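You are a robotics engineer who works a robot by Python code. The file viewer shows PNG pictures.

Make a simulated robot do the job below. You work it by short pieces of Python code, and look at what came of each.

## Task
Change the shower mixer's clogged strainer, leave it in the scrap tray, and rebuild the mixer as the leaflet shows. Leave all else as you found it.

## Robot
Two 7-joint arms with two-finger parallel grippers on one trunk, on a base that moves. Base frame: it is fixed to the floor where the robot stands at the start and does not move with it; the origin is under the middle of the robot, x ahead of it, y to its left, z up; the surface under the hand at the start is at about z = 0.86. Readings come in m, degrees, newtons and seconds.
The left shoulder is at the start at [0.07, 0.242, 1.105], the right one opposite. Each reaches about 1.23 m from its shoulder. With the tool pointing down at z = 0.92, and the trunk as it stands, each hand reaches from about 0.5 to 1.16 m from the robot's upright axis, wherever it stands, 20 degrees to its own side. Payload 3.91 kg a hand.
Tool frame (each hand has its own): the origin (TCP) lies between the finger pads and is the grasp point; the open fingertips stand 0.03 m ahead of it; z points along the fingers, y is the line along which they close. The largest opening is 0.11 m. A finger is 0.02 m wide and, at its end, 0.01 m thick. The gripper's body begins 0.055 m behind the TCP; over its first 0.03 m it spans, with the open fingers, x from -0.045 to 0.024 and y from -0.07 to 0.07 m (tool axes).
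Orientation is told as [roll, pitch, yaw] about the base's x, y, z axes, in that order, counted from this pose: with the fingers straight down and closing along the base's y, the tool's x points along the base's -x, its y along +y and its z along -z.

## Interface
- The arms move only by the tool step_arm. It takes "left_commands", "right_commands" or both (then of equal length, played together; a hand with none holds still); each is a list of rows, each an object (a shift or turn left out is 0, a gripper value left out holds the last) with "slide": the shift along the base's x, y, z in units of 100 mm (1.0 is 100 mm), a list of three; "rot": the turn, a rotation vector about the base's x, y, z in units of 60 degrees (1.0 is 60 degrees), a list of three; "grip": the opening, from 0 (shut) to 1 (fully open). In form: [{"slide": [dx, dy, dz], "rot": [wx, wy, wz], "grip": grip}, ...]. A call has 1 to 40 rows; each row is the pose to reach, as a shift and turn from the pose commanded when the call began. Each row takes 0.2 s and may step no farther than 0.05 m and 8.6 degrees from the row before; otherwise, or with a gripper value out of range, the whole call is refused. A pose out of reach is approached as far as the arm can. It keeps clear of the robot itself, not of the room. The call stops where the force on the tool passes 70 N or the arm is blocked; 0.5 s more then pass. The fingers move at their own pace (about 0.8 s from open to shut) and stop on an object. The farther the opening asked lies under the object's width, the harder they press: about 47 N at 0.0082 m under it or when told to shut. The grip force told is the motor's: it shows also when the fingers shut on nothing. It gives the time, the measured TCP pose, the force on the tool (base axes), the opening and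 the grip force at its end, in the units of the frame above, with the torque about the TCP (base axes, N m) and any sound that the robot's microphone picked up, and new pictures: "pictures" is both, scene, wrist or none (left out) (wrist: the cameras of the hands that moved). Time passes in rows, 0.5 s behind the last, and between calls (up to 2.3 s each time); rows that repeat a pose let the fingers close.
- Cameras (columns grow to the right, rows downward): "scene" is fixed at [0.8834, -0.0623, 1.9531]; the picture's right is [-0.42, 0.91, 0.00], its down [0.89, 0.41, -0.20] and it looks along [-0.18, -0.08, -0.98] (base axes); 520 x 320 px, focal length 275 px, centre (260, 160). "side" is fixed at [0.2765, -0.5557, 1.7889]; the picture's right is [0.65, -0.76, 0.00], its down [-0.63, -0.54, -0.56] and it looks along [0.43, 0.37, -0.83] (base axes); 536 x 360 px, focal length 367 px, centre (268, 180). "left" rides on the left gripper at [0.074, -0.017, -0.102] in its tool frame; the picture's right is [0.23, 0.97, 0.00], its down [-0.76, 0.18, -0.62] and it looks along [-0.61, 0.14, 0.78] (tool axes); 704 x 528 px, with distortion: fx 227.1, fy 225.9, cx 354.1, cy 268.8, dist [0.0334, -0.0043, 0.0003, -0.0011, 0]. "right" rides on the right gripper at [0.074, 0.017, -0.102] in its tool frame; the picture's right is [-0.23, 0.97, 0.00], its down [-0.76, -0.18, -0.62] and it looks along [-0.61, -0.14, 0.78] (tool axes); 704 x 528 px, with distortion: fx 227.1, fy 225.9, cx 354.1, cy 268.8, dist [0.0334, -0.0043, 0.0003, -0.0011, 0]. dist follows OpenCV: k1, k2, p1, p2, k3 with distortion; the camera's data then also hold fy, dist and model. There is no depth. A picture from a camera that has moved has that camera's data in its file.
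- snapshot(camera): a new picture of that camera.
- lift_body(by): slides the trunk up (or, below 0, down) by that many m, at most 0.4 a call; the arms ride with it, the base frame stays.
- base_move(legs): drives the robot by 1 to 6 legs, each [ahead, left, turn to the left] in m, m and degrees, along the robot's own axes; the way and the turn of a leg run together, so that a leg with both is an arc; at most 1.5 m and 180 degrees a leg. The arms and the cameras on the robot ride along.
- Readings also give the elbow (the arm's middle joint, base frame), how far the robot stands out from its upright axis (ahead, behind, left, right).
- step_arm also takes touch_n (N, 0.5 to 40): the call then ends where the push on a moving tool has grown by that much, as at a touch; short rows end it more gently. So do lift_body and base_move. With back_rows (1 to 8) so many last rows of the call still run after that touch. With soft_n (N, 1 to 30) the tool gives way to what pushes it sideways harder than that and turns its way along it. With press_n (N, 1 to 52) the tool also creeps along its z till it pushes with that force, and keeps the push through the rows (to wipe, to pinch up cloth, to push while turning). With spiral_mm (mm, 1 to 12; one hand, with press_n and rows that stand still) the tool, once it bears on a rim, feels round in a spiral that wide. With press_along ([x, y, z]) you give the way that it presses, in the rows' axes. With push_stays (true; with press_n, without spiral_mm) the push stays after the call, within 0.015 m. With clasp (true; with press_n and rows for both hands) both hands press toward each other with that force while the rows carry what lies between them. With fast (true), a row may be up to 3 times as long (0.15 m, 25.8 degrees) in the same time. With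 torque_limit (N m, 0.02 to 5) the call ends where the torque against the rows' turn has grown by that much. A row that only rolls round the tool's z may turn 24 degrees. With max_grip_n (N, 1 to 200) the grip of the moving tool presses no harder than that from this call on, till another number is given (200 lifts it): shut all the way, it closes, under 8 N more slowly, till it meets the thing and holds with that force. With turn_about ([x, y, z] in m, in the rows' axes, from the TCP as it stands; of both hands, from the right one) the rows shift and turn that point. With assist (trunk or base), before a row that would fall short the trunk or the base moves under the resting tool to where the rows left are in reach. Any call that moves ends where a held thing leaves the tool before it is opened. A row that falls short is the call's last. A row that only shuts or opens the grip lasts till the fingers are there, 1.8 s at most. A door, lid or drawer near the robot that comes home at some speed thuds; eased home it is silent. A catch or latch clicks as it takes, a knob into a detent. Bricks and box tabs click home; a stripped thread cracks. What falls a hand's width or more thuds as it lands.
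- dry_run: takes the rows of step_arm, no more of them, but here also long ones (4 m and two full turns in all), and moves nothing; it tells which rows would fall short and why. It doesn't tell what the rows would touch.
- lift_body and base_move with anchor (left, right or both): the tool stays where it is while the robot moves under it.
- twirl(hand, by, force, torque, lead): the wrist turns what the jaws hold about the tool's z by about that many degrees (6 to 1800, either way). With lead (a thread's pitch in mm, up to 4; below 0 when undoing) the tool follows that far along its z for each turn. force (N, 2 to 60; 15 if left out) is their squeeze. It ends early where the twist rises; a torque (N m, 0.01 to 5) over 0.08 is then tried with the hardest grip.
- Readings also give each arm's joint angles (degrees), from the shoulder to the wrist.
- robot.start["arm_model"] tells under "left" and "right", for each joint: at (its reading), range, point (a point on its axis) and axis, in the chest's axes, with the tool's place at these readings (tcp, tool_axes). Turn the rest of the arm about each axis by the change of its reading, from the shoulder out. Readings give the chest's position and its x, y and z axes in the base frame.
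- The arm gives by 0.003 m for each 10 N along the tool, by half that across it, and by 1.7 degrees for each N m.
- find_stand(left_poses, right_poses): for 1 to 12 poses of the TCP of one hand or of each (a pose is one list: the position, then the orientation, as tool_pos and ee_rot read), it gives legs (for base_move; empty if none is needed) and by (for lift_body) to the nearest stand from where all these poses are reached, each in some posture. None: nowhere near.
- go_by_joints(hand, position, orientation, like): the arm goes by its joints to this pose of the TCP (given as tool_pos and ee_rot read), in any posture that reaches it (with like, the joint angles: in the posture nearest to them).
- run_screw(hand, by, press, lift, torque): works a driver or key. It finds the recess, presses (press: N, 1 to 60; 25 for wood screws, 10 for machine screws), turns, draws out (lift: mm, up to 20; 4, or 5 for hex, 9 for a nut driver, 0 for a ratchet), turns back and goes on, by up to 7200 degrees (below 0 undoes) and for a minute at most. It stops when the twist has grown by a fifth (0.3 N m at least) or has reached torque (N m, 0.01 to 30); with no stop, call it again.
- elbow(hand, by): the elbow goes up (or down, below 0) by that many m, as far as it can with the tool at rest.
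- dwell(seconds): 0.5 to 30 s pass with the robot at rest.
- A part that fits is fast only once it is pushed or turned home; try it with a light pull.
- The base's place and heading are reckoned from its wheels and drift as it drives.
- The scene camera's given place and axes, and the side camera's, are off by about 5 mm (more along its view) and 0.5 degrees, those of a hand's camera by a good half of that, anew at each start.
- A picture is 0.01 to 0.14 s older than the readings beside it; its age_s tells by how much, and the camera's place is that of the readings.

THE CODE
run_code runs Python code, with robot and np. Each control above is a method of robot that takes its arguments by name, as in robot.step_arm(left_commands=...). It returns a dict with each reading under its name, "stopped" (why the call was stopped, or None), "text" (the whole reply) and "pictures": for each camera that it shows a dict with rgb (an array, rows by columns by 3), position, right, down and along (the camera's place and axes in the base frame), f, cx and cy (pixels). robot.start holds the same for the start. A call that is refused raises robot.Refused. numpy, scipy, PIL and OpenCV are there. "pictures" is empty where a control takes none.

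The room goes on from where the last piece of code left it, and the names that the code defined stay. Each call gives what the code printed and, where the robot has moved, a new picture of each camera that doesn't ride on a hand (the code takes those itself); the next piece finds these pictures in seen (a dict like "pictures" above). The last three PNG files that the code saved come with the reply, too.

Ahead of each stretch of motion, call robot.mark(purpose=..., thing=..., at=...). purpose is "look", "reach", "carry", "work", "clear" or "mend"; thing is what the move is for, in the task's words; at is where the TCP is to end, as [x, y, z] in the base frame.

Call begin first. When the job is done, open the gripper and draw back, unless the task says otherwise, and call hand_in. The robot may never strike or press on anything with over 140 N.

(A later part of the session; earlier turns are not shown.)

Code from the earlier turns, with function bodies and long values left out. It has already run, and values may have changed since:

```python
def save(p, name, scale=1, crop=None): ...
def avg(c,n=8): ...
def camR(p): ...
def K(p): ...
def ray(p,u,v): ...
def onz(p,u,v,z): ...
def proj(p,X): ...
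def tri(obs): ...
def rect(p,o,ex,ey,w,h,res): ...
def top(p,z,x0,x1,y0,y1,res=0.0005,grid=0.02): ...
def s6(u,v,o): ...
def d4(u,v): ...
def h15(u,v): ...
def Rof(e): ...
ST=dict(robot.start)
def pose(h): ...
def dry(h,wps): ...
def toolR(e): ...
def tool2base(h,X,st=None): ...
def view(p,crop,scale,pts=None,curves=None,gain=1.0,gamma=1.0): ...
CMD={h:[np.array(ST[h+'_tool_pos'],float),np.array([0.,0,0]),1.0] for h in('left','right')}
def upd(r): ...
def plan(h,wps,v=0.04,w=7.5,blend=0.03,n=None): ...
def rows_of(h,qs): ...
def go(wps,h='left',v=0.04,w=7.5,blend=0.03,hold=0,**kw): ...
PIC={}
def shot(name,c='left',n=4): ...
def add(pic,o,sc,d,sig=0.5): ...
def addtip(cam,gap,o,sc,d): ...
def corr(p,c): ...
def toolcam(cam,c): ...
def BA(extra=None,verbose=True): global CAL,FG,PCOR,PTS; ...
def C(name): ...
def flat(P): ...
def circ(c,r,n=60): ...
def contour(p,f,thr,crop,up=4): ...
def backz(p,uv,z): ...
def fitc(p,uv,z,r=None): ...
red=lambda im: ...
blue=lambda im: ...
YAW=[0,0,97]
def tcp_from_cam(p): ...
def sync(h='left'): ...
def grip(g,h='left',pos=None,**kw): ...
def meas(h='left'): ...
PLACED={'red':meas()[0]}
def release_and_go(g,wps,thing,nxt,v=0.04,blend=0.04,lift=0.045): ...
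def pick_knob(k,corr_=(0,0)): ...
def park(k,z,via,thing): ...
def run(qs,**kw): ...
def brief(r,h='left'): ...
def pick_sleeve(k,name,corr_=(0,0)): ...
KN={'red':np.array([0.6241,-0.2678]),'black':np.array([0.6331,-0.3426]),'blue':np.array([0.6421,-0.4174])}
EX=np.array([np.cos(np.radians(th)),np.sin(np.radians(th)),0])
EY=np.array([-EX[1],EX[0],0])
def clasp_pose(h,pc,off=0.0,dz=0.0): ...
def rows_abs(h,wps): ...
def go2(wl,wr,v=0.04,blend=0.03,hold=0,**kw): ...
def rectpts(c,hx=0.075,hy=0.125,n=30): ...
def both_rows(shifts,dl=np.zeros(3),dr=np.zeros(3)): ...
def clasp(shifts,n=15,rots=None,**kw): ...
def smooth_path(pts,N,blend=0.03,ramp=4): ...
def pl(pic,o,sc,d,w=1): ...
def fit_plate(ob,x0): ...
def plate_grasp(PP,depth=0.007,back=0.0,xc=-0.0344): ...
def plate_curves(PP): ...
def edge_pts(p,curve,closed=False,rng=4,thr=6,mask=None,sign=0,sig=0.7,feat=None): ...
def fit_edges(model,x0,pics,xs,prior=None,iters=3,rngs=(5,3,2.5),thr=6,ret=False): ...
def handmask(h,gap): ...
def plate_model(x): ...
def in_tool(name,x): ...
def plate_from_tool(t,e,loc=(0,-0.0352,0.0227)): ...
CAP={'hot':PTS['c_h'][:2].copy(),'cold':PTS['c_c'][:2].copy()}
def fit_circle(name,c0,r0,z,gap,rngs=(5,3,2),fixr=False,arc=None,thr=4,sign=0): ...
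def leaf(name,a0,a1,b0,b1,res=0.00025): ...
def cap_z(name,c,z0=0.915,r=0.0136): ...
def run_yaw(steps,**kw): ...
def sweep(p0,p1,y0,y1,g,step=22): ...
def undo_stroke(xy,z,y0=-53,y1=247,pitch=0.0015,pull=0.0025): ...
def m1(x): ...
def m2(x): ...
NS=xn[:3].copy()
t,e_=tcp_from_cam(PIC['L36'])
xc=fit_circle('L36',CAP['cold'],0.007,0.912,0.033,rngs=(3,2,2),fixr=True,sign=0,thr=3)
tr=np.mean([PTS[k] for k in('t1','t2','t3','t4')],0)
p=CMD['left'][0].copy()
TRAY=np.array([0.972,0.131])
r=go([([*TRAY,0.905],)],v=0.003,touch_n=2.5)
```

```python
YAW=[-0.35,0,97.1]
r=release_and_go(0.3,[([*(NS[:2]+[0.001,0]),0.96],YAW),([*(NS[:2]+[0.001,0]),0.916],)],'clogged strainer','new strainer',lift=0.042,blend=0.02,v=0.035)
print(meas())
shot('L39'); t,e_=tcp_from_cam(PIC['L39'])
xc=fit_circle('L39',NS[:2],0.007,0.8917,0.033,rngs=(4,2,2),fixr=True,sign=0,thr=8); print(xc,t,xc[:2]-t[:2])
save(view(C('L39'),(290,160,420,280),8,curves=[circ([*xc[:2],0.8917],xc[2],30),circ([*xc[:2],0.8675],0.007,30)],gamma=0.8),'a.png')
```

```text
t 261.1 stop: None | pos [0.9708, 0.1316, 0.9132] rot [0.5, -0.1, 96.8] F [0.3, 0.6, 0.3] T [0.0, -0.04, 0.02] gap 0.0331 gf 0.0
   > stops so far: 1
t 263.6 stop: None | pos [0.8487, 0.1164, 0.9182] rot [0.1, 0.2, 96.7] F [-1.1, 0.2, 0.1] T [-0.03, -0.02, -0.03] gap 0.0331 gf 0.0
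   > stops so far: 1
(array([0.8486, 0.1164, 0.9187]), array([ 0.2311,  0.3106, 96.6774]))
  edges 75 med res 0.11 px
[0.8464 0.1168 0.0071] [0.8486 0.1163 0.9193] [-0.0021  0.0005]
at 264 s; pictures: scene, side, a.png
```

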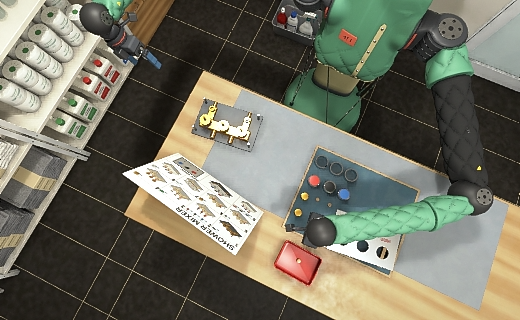

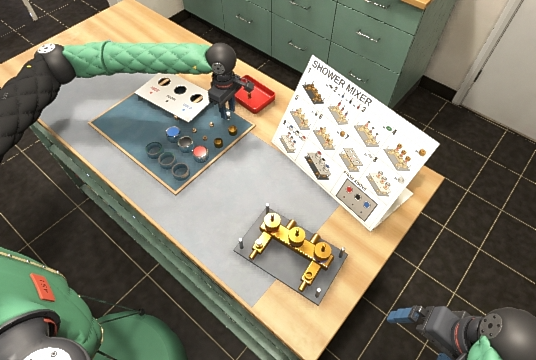

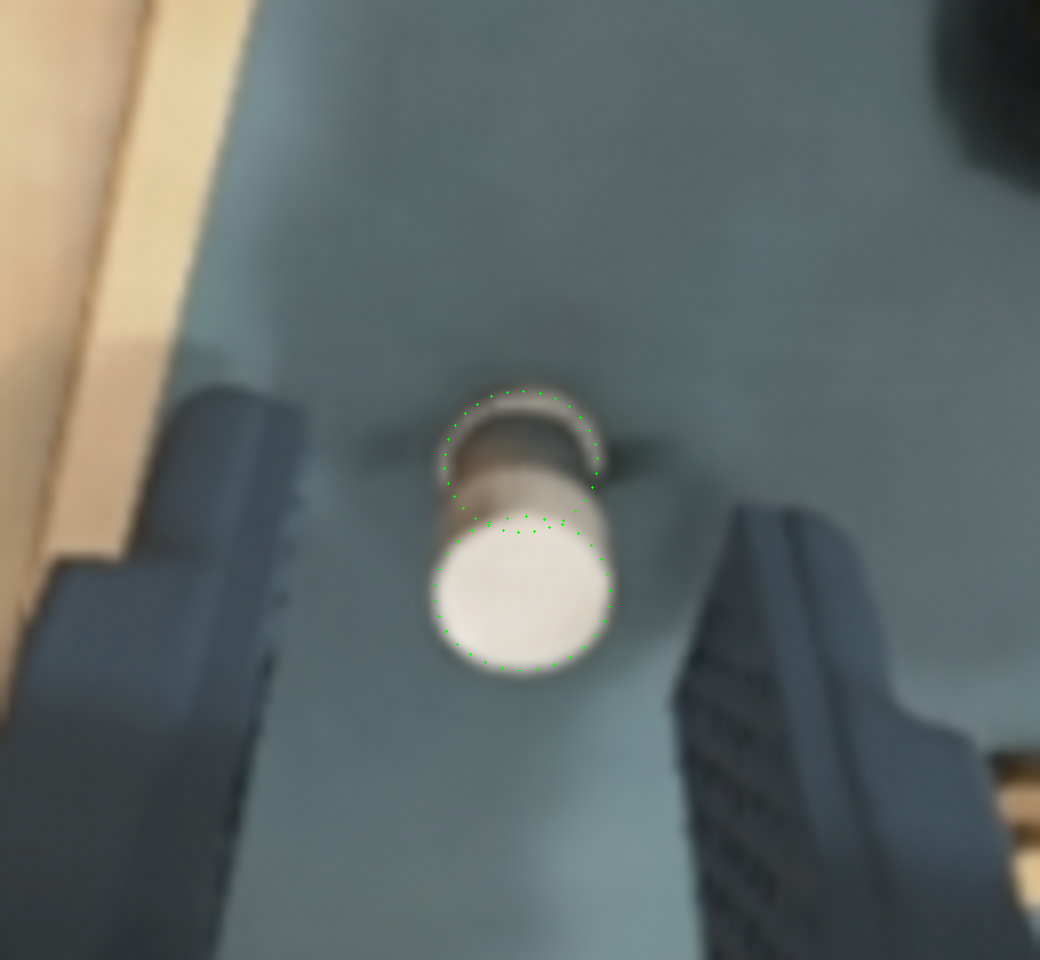

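```python
p=CMD['left'][0]+[-0.0018,0.0004,-0.0033]
r=grip(0.0,pos=p,max_grip_n=15)
print(meas())
shot('G_new',n=8); t,e_=tcp_from_cam(PIC['G_new'])
xc=fit_circle('G_new',t[:2],0.007,0.8917,0.0131,rngs=(3,2,2),fixr=True,sign=0,thr=4); print(xc,t,xc[:2]-t[:2])
save(np.hstack([view(C('G_new'),(325,190,385,260),10,curves=[circ([*xc[:2],0.8917],xc[2],30),circ([*xc[:2],0.8675],0.007,30)],gamma=0.7),view(C('G_old'),(325,190,385,260),10,gamma=0.6)]),'a.png')
```

```text
t 265.7 stop: None | pos [0.8462, 0.1176, 0.9135] rot [0.0, 0.0, 96.7] F [0.9, -0.2, -0.4] T [0.02, 0.01, 0.0] gap 0.0132 gf 12.3
   > stops so far: 1
(array([0.846 , 0.1176, 0.9141]), array([-0.0043,  0.0229, 96.7841]))
  edges 20 med res 0.15 px
[0.8453 0.1179 0.007 ] [0.8459 0.1176 0.9148] [-0.0006  0.0003]
at 266 s; pictures: scene, side, a.png
```

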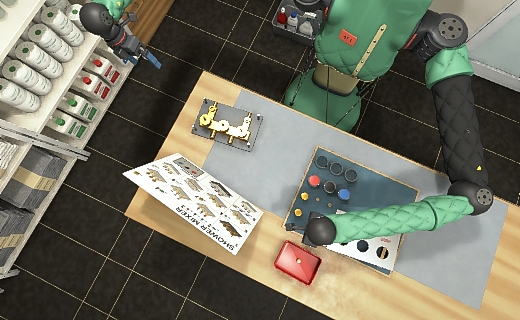

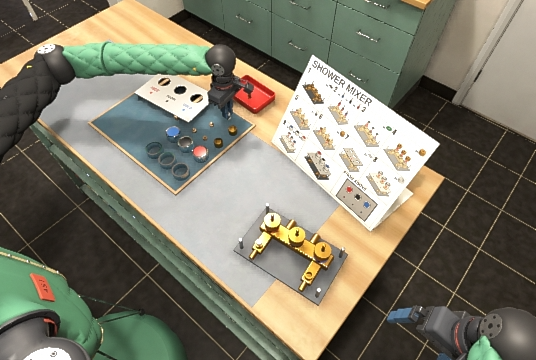

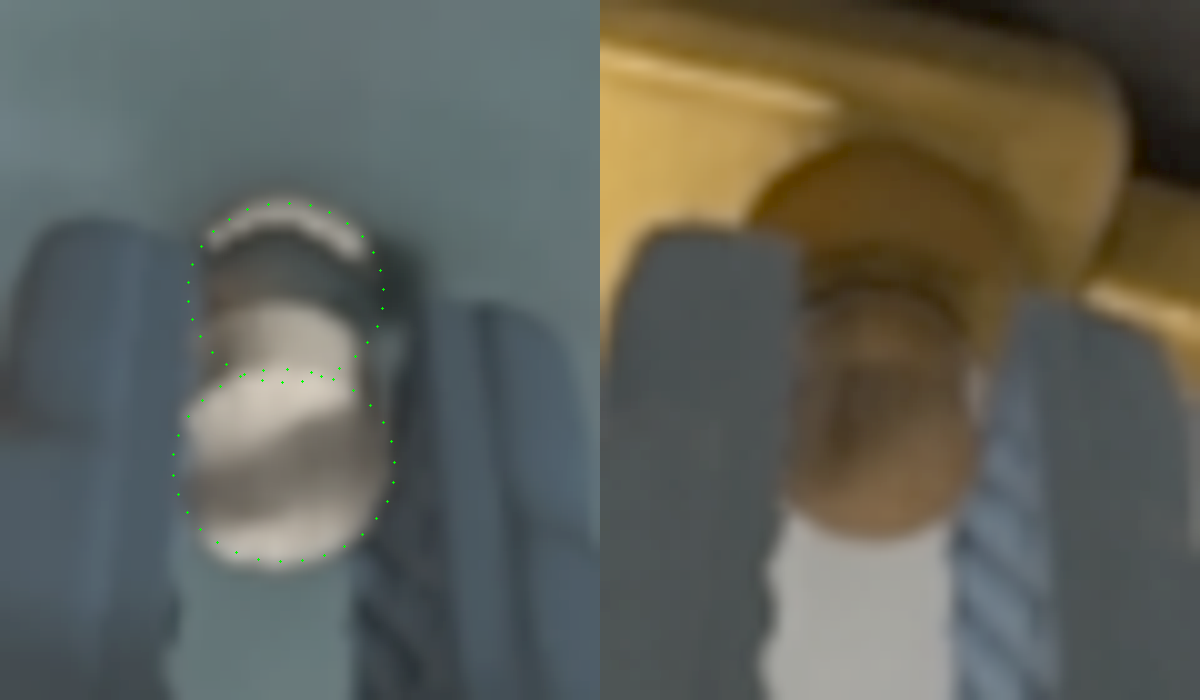

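```python
p=CMD['left'][0].copy(); B=np.array([0.581,-0.4248])
robot.mark(purpose='carry',thing='new strainer into the cold bore',at=[*B,0.935])
r=go([([p[0],p[1],0.975],),([0.62,-0.15,1.02],),([*B,1.02],),([*B,0.9545],)],blend=0.03)
print(meas())
shot('L40',n=8);shot('R40','right',8);PCOR['R40']=PCOR['R18']
t,e_=tcp_from_cam(PIC['L40'])
cv=[circ([*B,0.902],0.0105,40),circ([*B,0.902],0.0077,30),circ([*KN['blue'],0.9305],0.0214,60)]
save(view(C('L40'),(310,160,400,250),11,gamma=0.6,curves=cv),'a.png')
save(view(C('R40'),(470,115,560,185),12,gamma=0.7,curves=cv),'b.png')
save(view(C('L40'),(180,60,480,300),4,gamma=0.8,curves=cv,pts=[PTS[k] for k in('po_nr','bnr','s_b')]),'c.png')
```

```text
t 270.9 stop: None | pos [0.5799, -0.4256, 0.9553] rot [0.0, 0.0, 96.7] F [1.3, -0.4, -0.7] T [0.02, -0.01, -0.01] gap 0.0132 gf 11.7
   > stops so far: 1
(array([ 0.58  , -0.4258,  0.9557]), array([ 0.0485,  0.0921, 96.7571]))
at 271 s; pictures: scene, side, a.png, b.png, c.png
```

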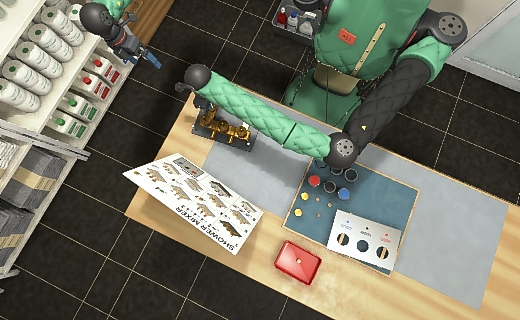

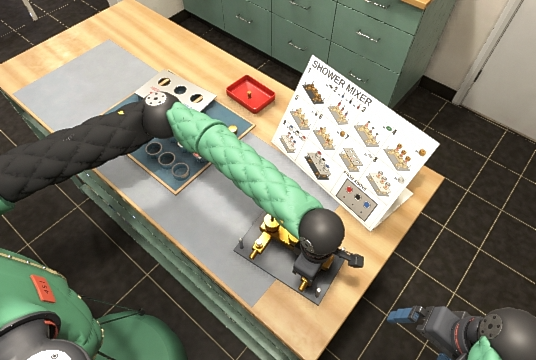

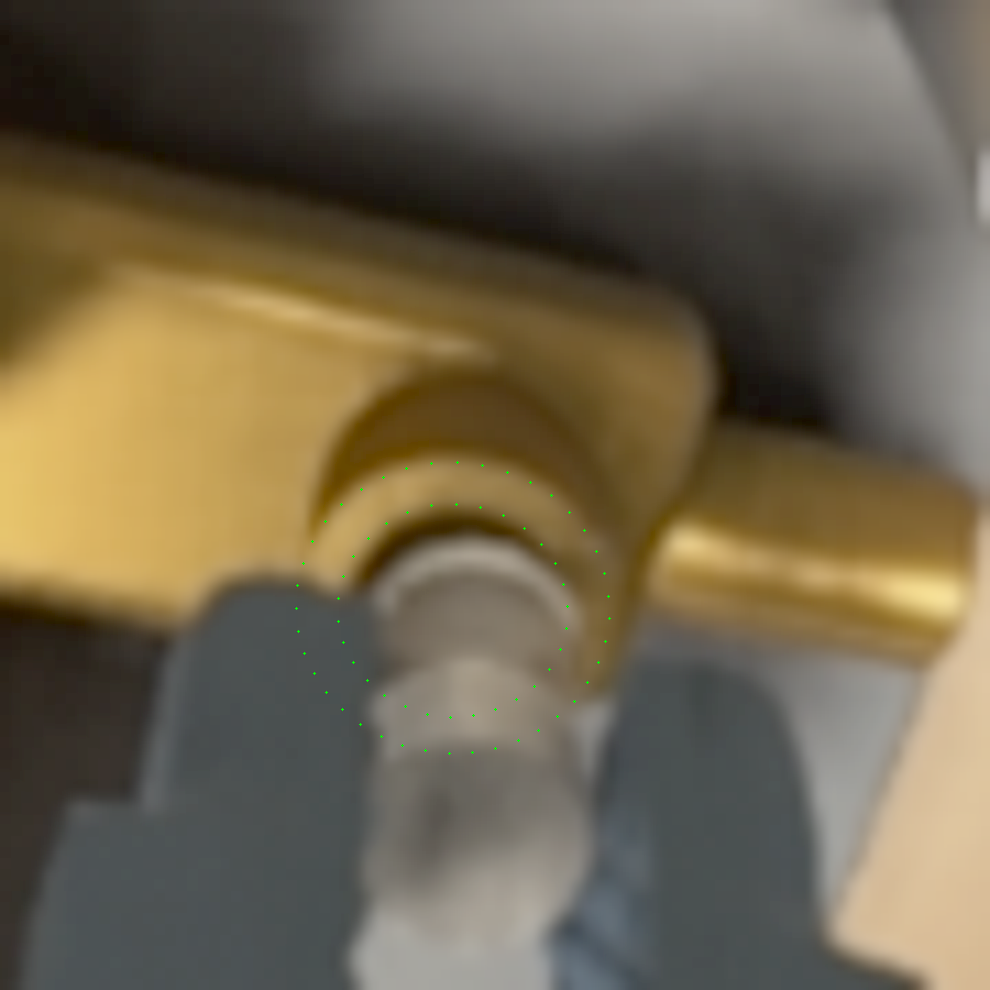

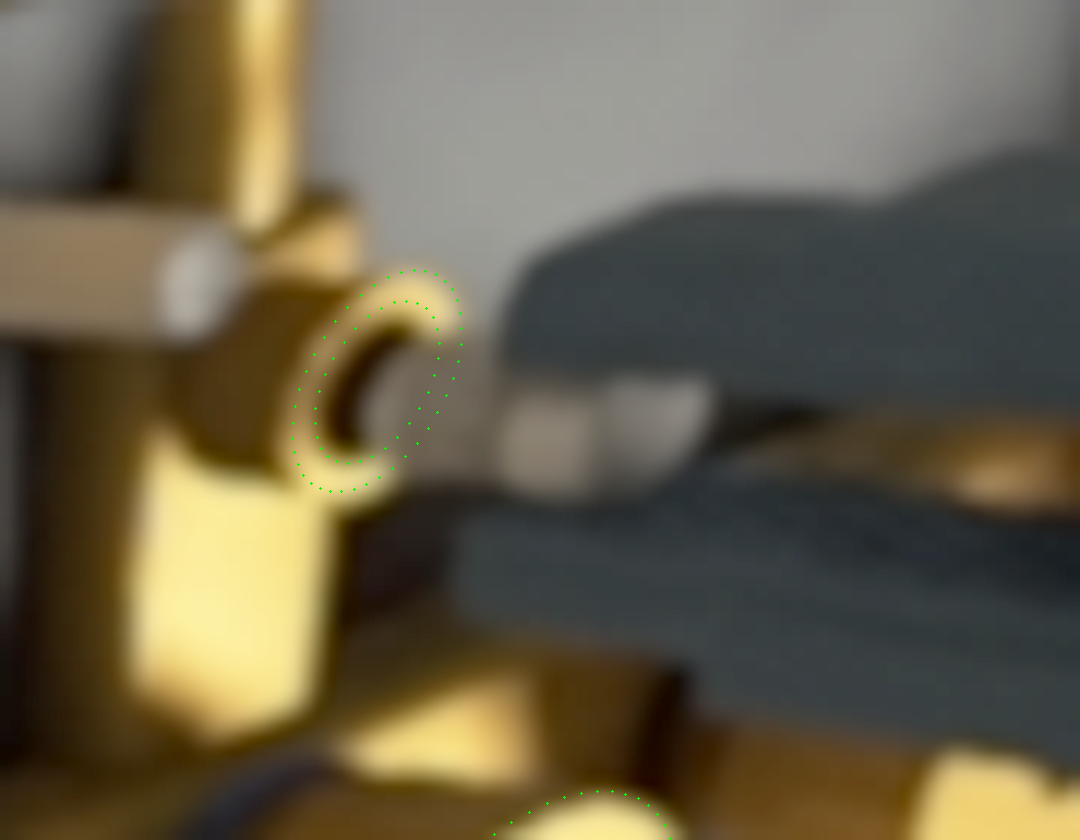

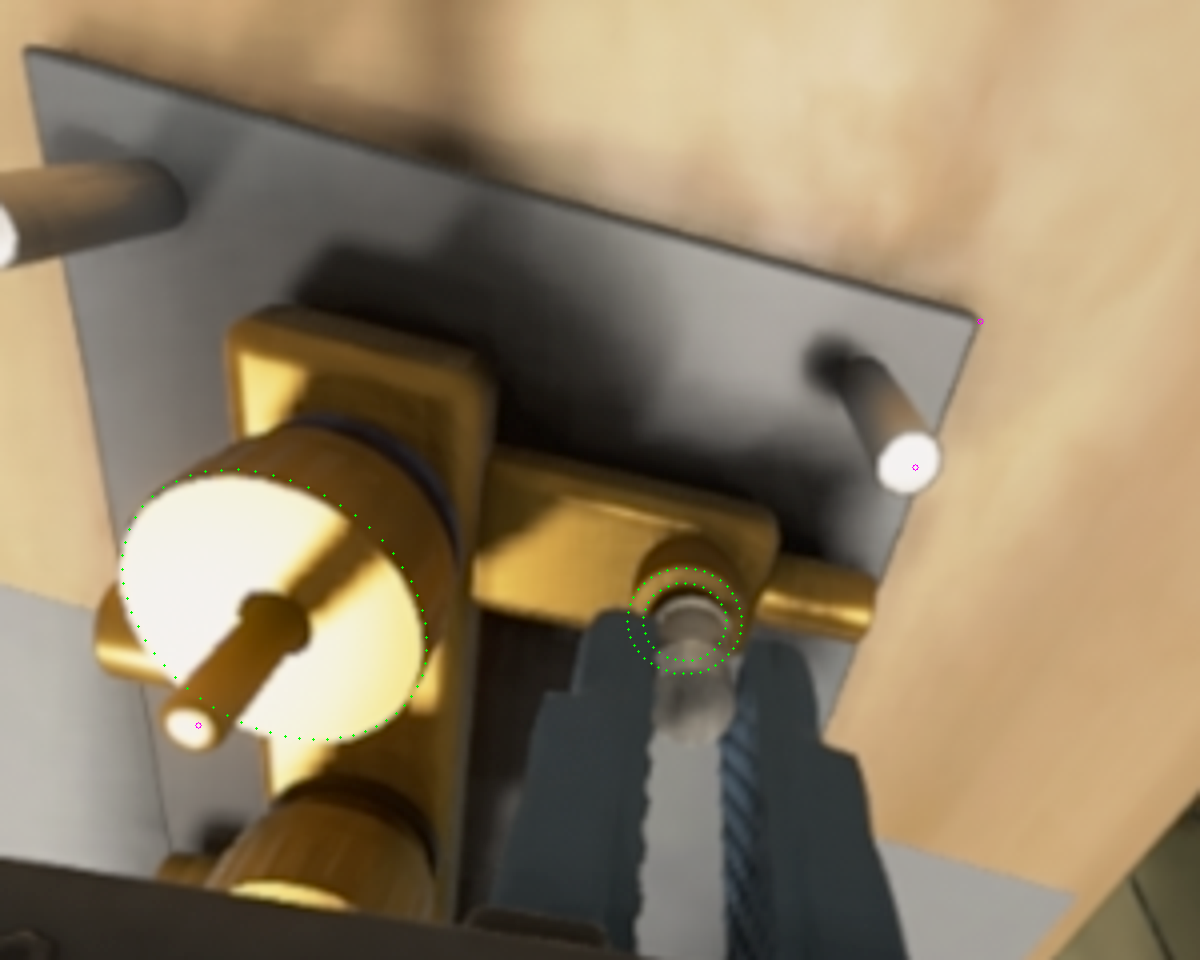

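```python
def arcfit(name,c0,r,z,a0,a1,sign,rngs=(2,1.5,1.5),thr=2,freer=False):
    t=np.radians(np.linspace(a0,a1,40))
    def model(x): return [(np.c_[x[0]+x[2]*np.cos(t),x[1]+x[2]*np.sin(t),0*t+z],False,sign)]
    x=fit_edges(model,[c0[0],c0[1],r],[(C(name),None)],[.001]*3,prior=[.01,.01,.002 if freer else 1e-6],rngs=rngs,thr=thr)
    return x,model(x)[0][0]
def sgn_test(name,c,r,z):
    p=C(name); cu=circ([*c,z],r,40); uv=proj(p,cu); t=np.roll(uv,-1,0)-np.roll(uv,1,0); n=np.c_[t[:,1],-t[:,0]]
    return np.sign(((uv-uv.mean(0))*n).sum(1).mean())
so=sgn_test('L40',B,0.01,0.902); print('outward normal sign',so)
t,e_=tcp_from_cam(PIC['L40']); dz=t[2]-meas()[0][2]
zb=0.902+dz
x1,c1=arcfit('L40',B+[-0.0008,0],0.0105,zb,-130,-20,-so)
x2,c2=arcfit('L40',B+[-0.0008,0],0.0075,zb,-140,-20,so)
x3,c3=arcfit('L40',t[:2]+[-0.0005,0.0003],0.0072,t[2]-0.047,-150,-20,-so)
print(x1,x2,x3,t)
save(view(C('L40'),(310,160,400,250),11,gamma=0.6,curves=[c1,c2,c3]),'a.png')
```

```text
outward normal sign -1.0
  edges 43 med res 0.04 px
  edges 39 med res 0.11 px
  edges 43 med res 0.08 px
[ 0.5809 -0.4253  0.0105] [ 0.5806 -0.4253  0.0075] [ 0.5801 -0.4263  0.0072] [ 0.58   -0.426   0.9562]
at 271 s; pictures: a.png
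```

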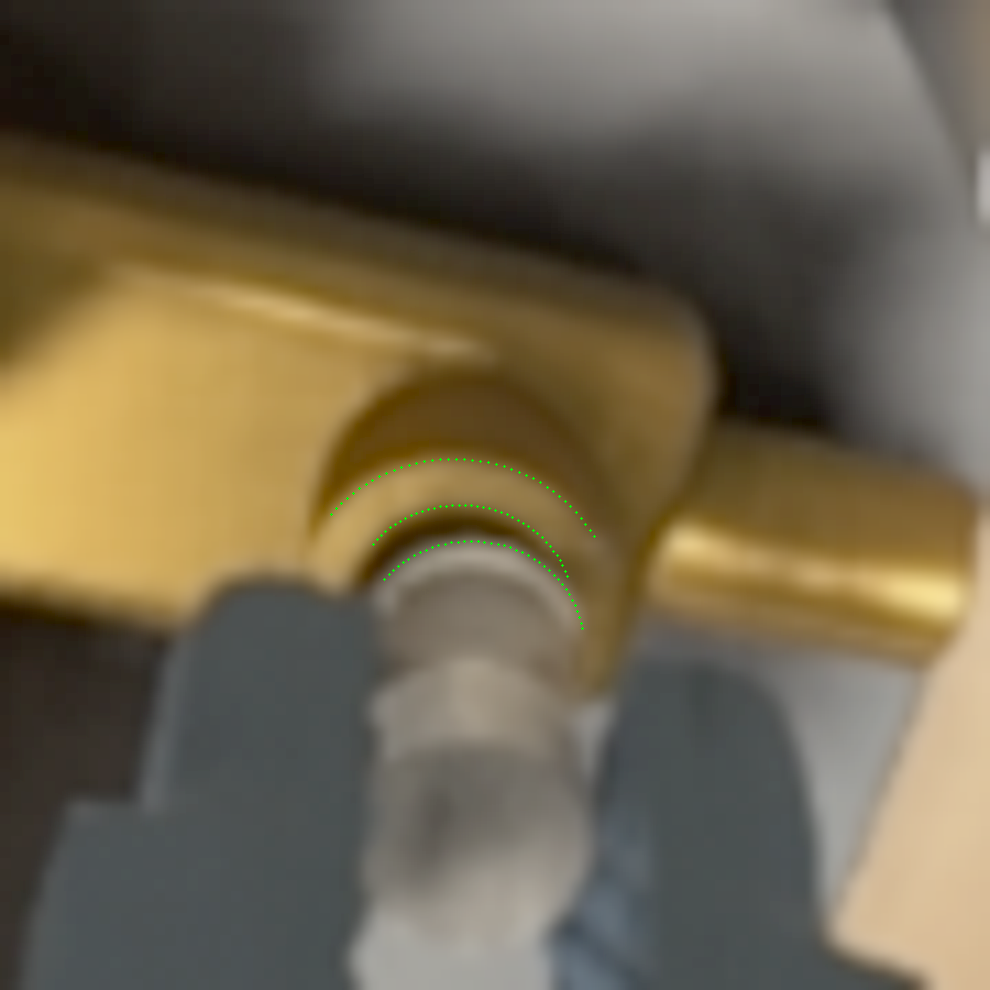

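```python
p=CMD['left'][0]+[0.0006,0.001,0]
qs=[np.r_[p+[0,0,-dz],CMD['left'][1],0.0] for dz in(0.002,0.004,0.006,0.008,0.010,0.013,0.016,0.019,0.022,0.024)]
r=run({'left':qs},touch_n=3)
print(meas())
shot('L41',n=8);shot('R41','right',8);PCOR['R41']=PCOR['R18']
save(view(C('L41'),(310,160,400,250),11,gamma=0.6),'a.png')
save(view(C('R41'),(470,115,560,185),12,gamma=0.7),'b.png')
```

```text
t 273.2 stop: stopped in row 9 (left hand): the force on the tool changed by as much as was asked; the commanded pose now lies on the row's line, as far along as the tool got | pos [0.5813, -0.4233, 0.94] rot [0.1, 0.2, 96.7] F [-0.5, -3.1, -0.8] T [-0.13, 0.06, -0.01] gap 0.0132 gf 12.1
   > stops so far: 1
(array([ 0.5811, -0.4231,  0.9414]), array([ 0.2258,  0.1367, 96.7142]))
at 273 s; pictures: scene, side, a.png, b.png
```

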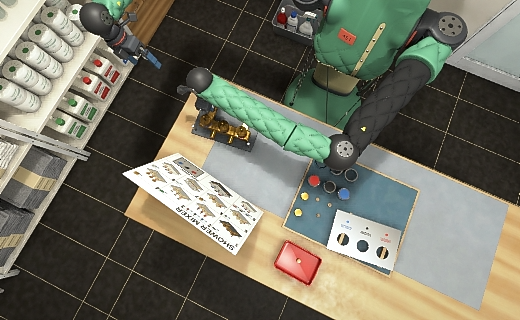

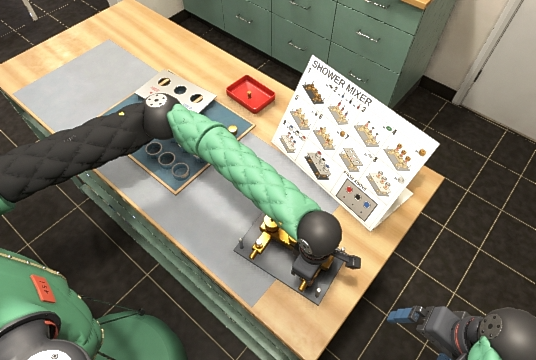

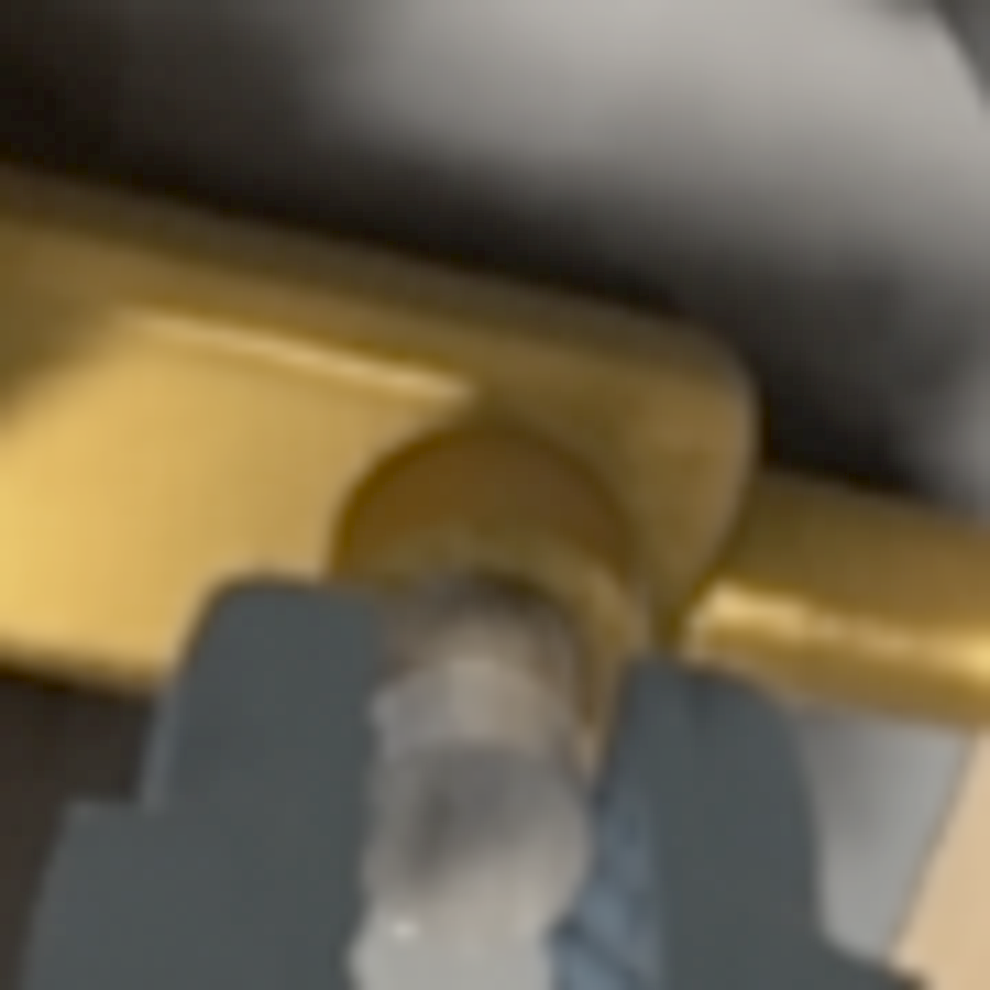

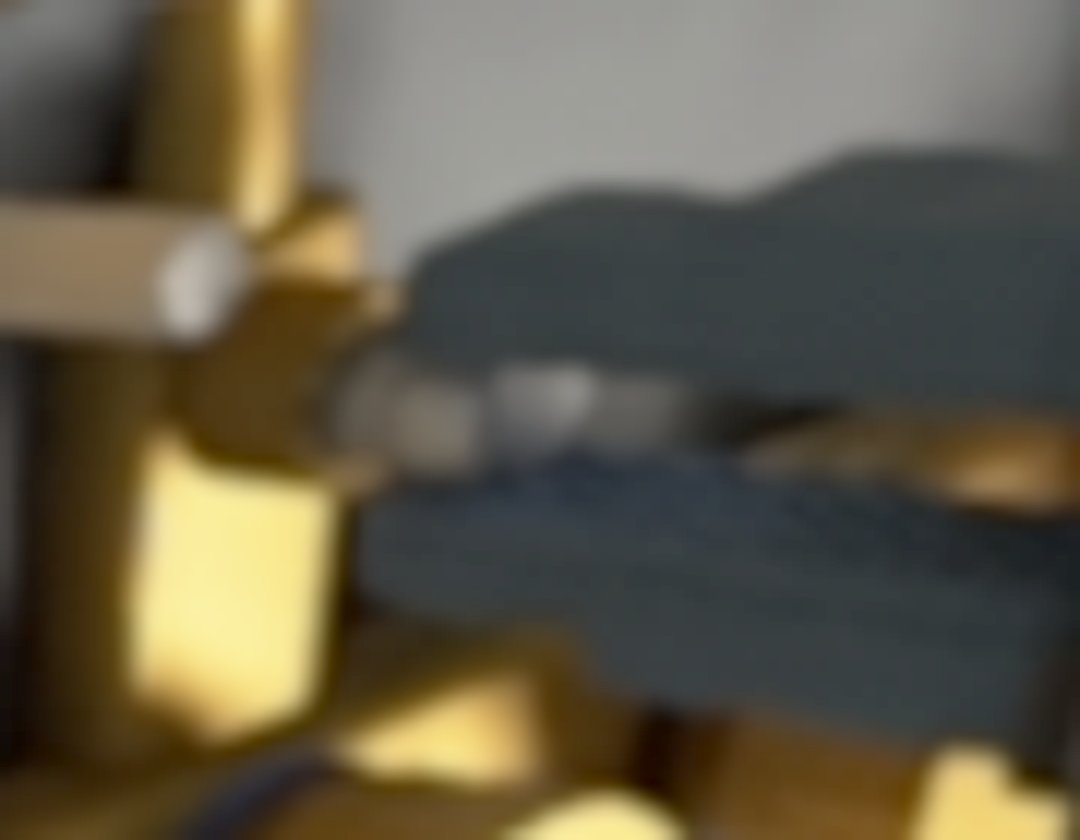

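```python
p=CMD['left'][0]+[0,-0.0013,0]
qs=[np.r_[p+[0,0,-dz],CMD['left'][1],0.0] for dz in(0.0005,0.002,0.004,0.006,0.008,0.0095)]
r=run({'left':qs},touch_n=5)
print(meas())
shot('L42',n=8)
save(np.hstack([view(C('L42'),(325,190,385,260),10,gamma=0.6),view(C('G_old'),(325,190,385,260),10,gamma=0.6)]),'a.png')
```

```text
t 274.7 stop: None | pos [0.5818, -0.4236, 0.9331] rot [0.1, 0.0, 96.5] F [-0.2, 1.1, 1.6] T [0.04, -0.02, 0.0] gap 0.0132 gf 12.1
   > stops so far: 1
(array([ 0.5819, -0.4231,  0.9322]), array([ 0.1003, -0.1107, 96.6786]))
at 275 s; pictures: scene, side, a.png
```

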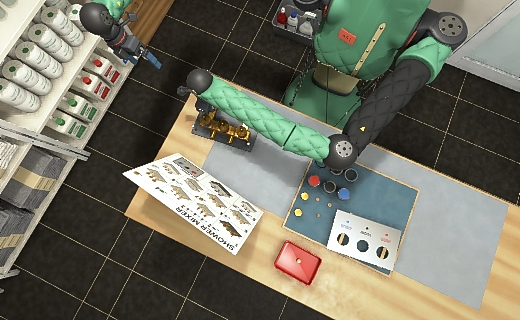

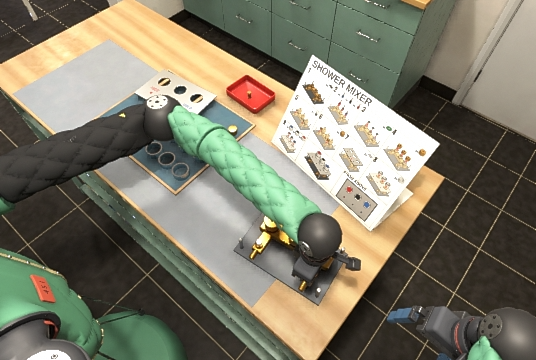

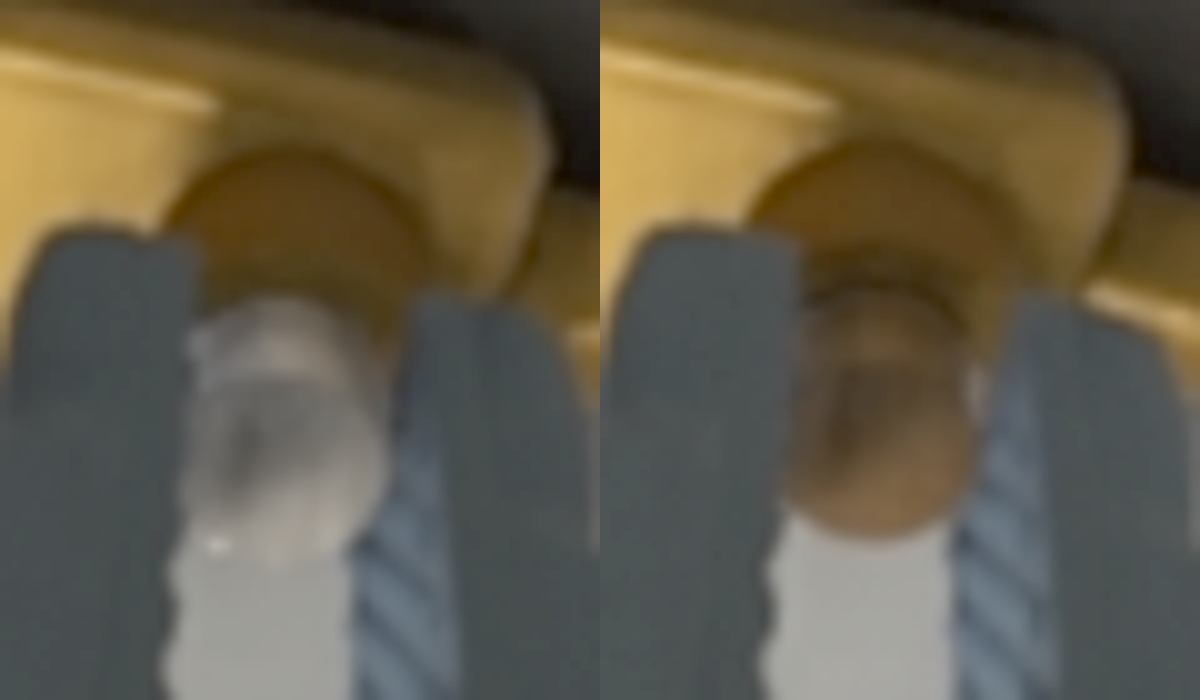

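```python
c=PLACED['c_cold']
r=release_and_go(0.36,[([0.60,-0.25,1.005],YAW),([*c[:2],0.965],),([*c[:2],0.904],)],'new strainer','strainer cap for COLD',lift=0.055,blend=0.025)
print(meas())
shot('L43'); t,e_=tcp_from_cam(PIC['L43'])
xc=fit_circle('L43',c[:2],0.0136,0.8885,0.04,rngs=(4,2,2)); print(xc,t,xc[:2]-t[:2])
shot('R43','right',8);PCOR['R43']=PCOR['R18']
for k in CAP:
    c_=CAP[k]
    for n in('R35','R43'):
        print(k,n,fit_edges(lambda x:[(circ([c_[0]+x[2],c_[1],x[0]],x[1],48),True,0)],[0.9115,0.007,0],[(C(n),None)],[.001]*3,prior=[.01,.0001,.0005],rngs=(2,1.5,1.5),thr=3))
save(view(C('R43'),(440,50,650,230),6),'a.png')
save(view(C('L43'),(290,160,420,280),8,curves=[circ([*xc[:2],0.8885],xc[2],30),circ([*xc[:2],0.867],0.0136,30)],gamma=0.8),'b.png')
```

```text
t 276.3 stop: None | pos [0.5812, -0.4239, 0.9312] rot [0.1, -0.1, 96.5] F [0.5, 0.1, 0.1] T [0.0, 0.0, 0.01] gap 0.0402 gf 0.2
   > stops so far: 1
t 280.3 stop: None | pos [0.8116, 0.0619, 0.9039] rot [0.1, -0.1, 96.5] F [-0.5, 0.2, -0.5] T [0.04, 0.02, 0.01] gap 0.0402 gf 0.1
   > stops so far: 1
(array([0.8106, 0.0616, 0.9038]), array([ 0.0955, -0.1201, 96.7649]))
  edges 70 med res 0.17 px
[0.8099 0.0591 0.0135] [0.8095 0.0614 0.9038] [ 0.0004 -0.0023]
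  edges 51 med res 0.22 px
hot R35 [0.9113 0.0071 0.0013]
  edges 51 med res 0.17 px
hot R43 [0.9112 0.007  0.0015]
  edges 51 med res 0.15 px
cold R35 [0.9109 0.0068 0.0012]
  edges 51 med res 0.17 px
cold R43 [0.9107 0.0071 0.002 ]
at 280 s; pictures: scene, side, a.png, b.png
```

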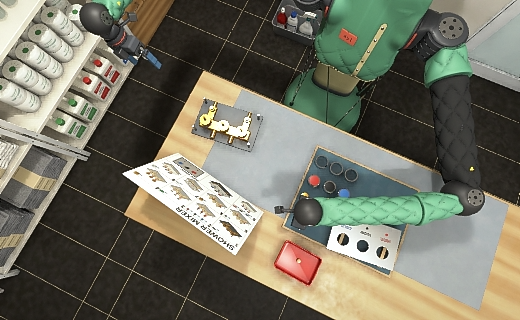

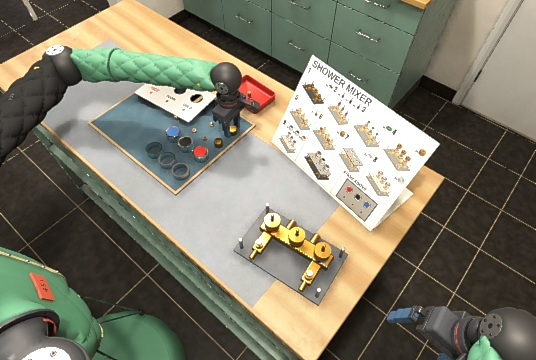

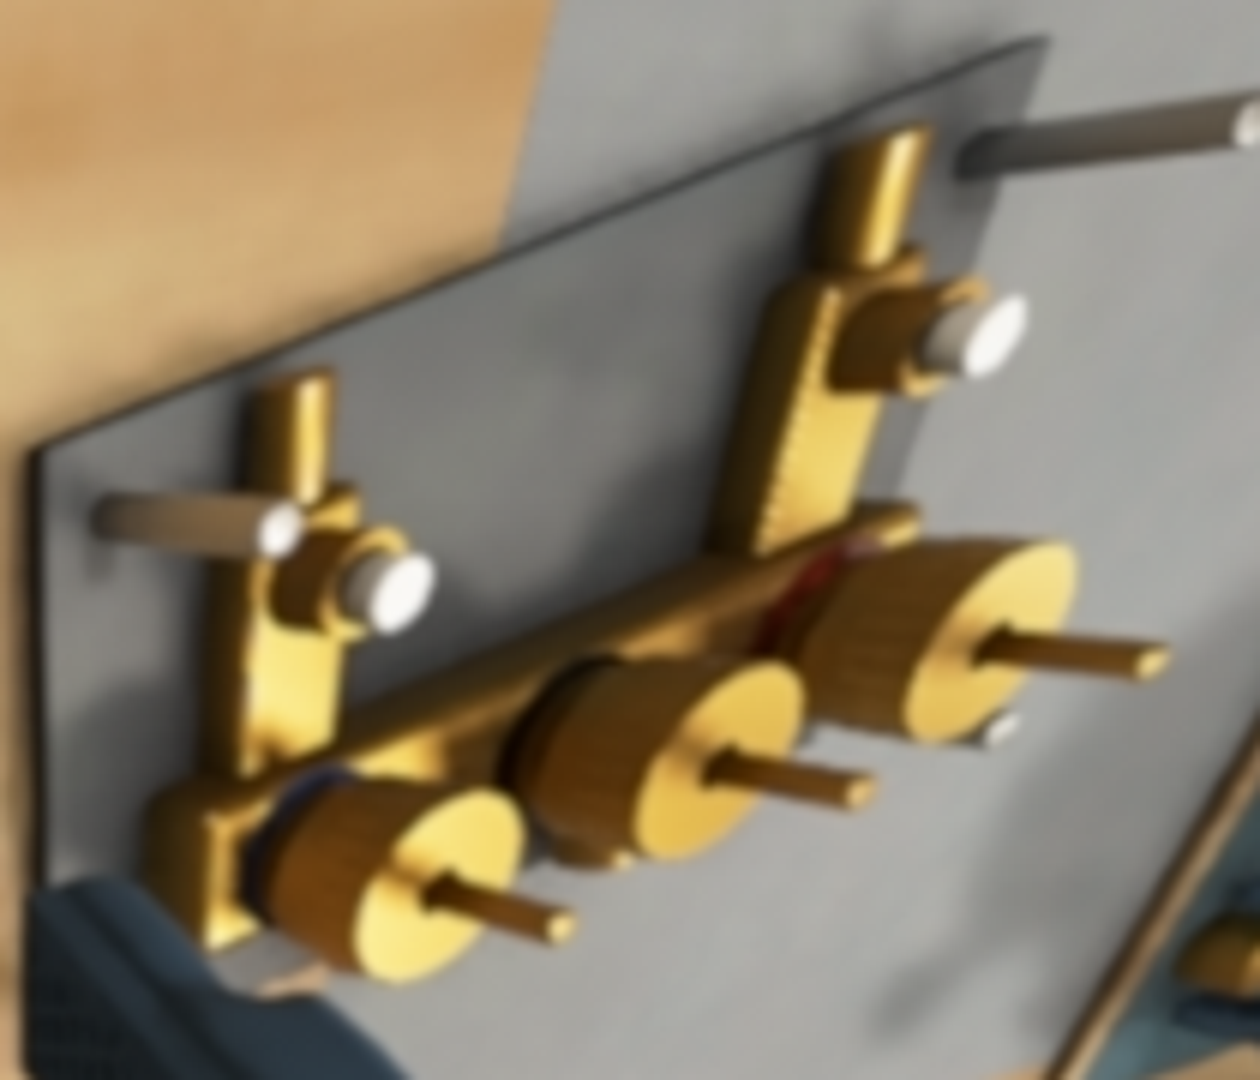

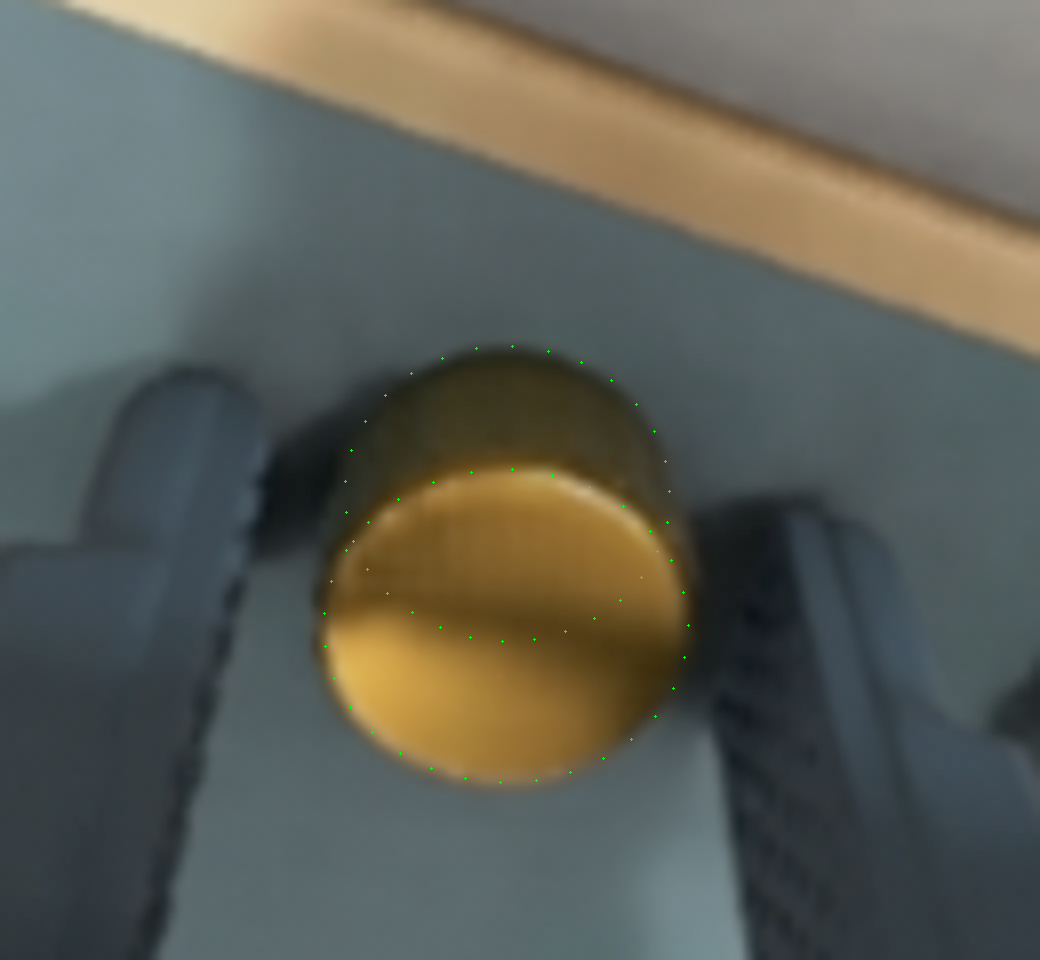

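```python
p=CMD['left'][0]+[0.0004,-0.0016,0]
r=grip(0.2,pos=p,max_grip_n=200)
print(meas())
shot('G2_c_cold',n=8); t,e_=tcp_from_cam(PIC['G2_c_cold'])
xc=fit_circle('G2_c_cold',t[:2],0.0136,0.888,0.027,rngs=(3,2,2),fixr=True); print(xc,t,xc[:2]-t[:2])
xb,cb=arcfit('G2_c_cold',xc[:2],0.0136,0.8667,-130,-40,0); print(xb[:2]-t[:2])
save(view(C('G2_c_cold'),(290,160,420,280),8,curves=[circ([*xc[:2],0.888],xc[2],30),cb],gamma=0.8),'a.png')
```

```text
t 280.9 stop: None | pos [0.8088, 0.0605, 0.9036] rot [0.2, -0.2, 96.8] F [0.0, -0.4, 0.0] T [-0.08, -0.02, -0.02] gap 0.0262 gf 21.4
   > stops so far: 1
(array([0.8099, 0.0599, 0.9042]), array([ 0.1622, -0.1456, 96.6586]))
  edges 40 med res 0.18 px
[0.8109 0.0591 0.0136] [0.8109 0.0592 0.9047] [-0.0001 -0.0001]
  edges 43 med res 0.06 px
[-0.0001 -0.0003]
at 281 s; pictures: scene, side, a.png
```

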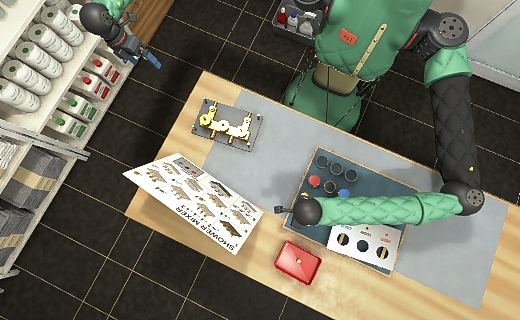

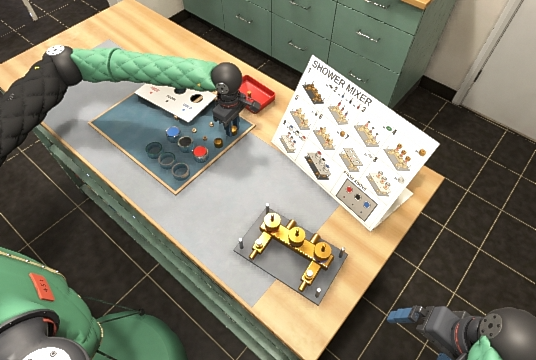

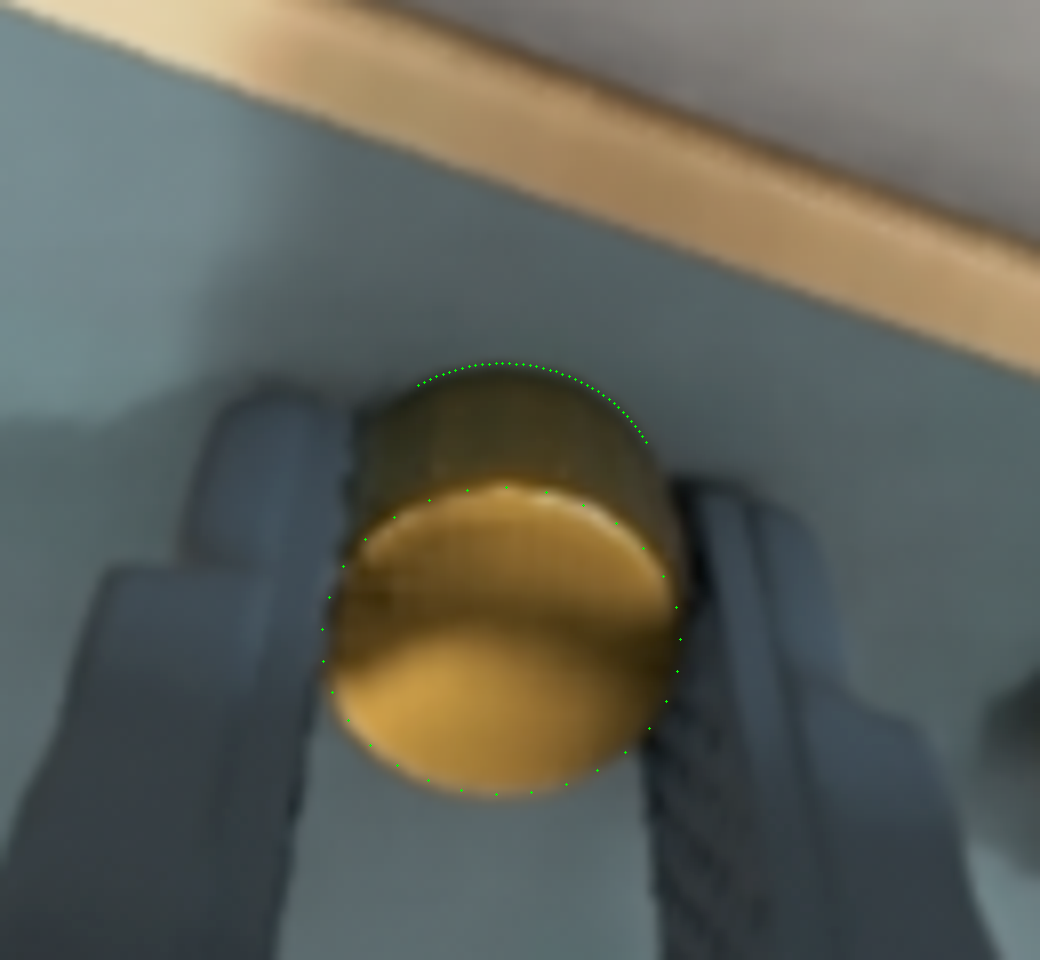

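```python
xn=fit_circle('L40',KN['blue'],0.0214,0.9305+0.0005,0.013,rngs=(3,2,2)); print('nut in L40',xn,'boss-nut',(np.array([0.5808,-0.4253])-xn[:2])@np.array([EX[:2],EY[:2]]).T)
p=CMD['left'][0].copy(); B=np.array([0.5808,-0.4245])
robot.mark(purpose='carry',thing='strainer cap onto the cold bore',at=[*B,0.935])
q=plan('left',[([p[0],p[1],0.965],[-0.35,0,105]),([0.62,-0.2,1.015],[-0.2,0,180]),([*B,1.01],[0,0,222]),([*B,0.96],[0,0,230])],0.04,8.2,0.03)
r=run({'left':q})
print(meas(),ST['left_joint angles'])
shot('L44',n=8);shot('R44','right',8);PCOR['R44']=PCOR['R18']
cv=[circ([*B,0.902],0.0105,40),circ([*B,0.888],0.0105,40),circ([*KN['blue'],0.9305],0.0214,60)]
save(view(C('L44'),(290,130,420,280),8,gamma=0.7,curves=cv),'a.png')
save(view(C('L44'),(200,20,560,300),3.3,gamma=0.8,curves=cv),'b.png')
save(view(C('R44'),(470,115,560,185),12,gamma=0.7,curves=cv),'c.png')
```

```text
edges 66 med res 0.12 px
nut in L40 [ 0.6424 -0.4166  0.0212] boss-nut [-0.0622 -0.0012]
t 285.2 stop: None | pos [0.5784, -0.4266, 0.9632] rot [0.2, 0.2, -130.4] F [0.1, 0.4, 0.3] T [0.02, 0.02, 0.01] gap 0.0261 gf 23.8
   > stops so far: 1
(array([ 0.5773, -0.4263,  0.9638]), array([   0.1974,    0.138 , -130.378 ])) [93.2, -13.2, -86.8, 83.1, -87.9, 92.5, 146.0]
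at 285 s; pictures: scene, side, a.png, b.png, c.png
```

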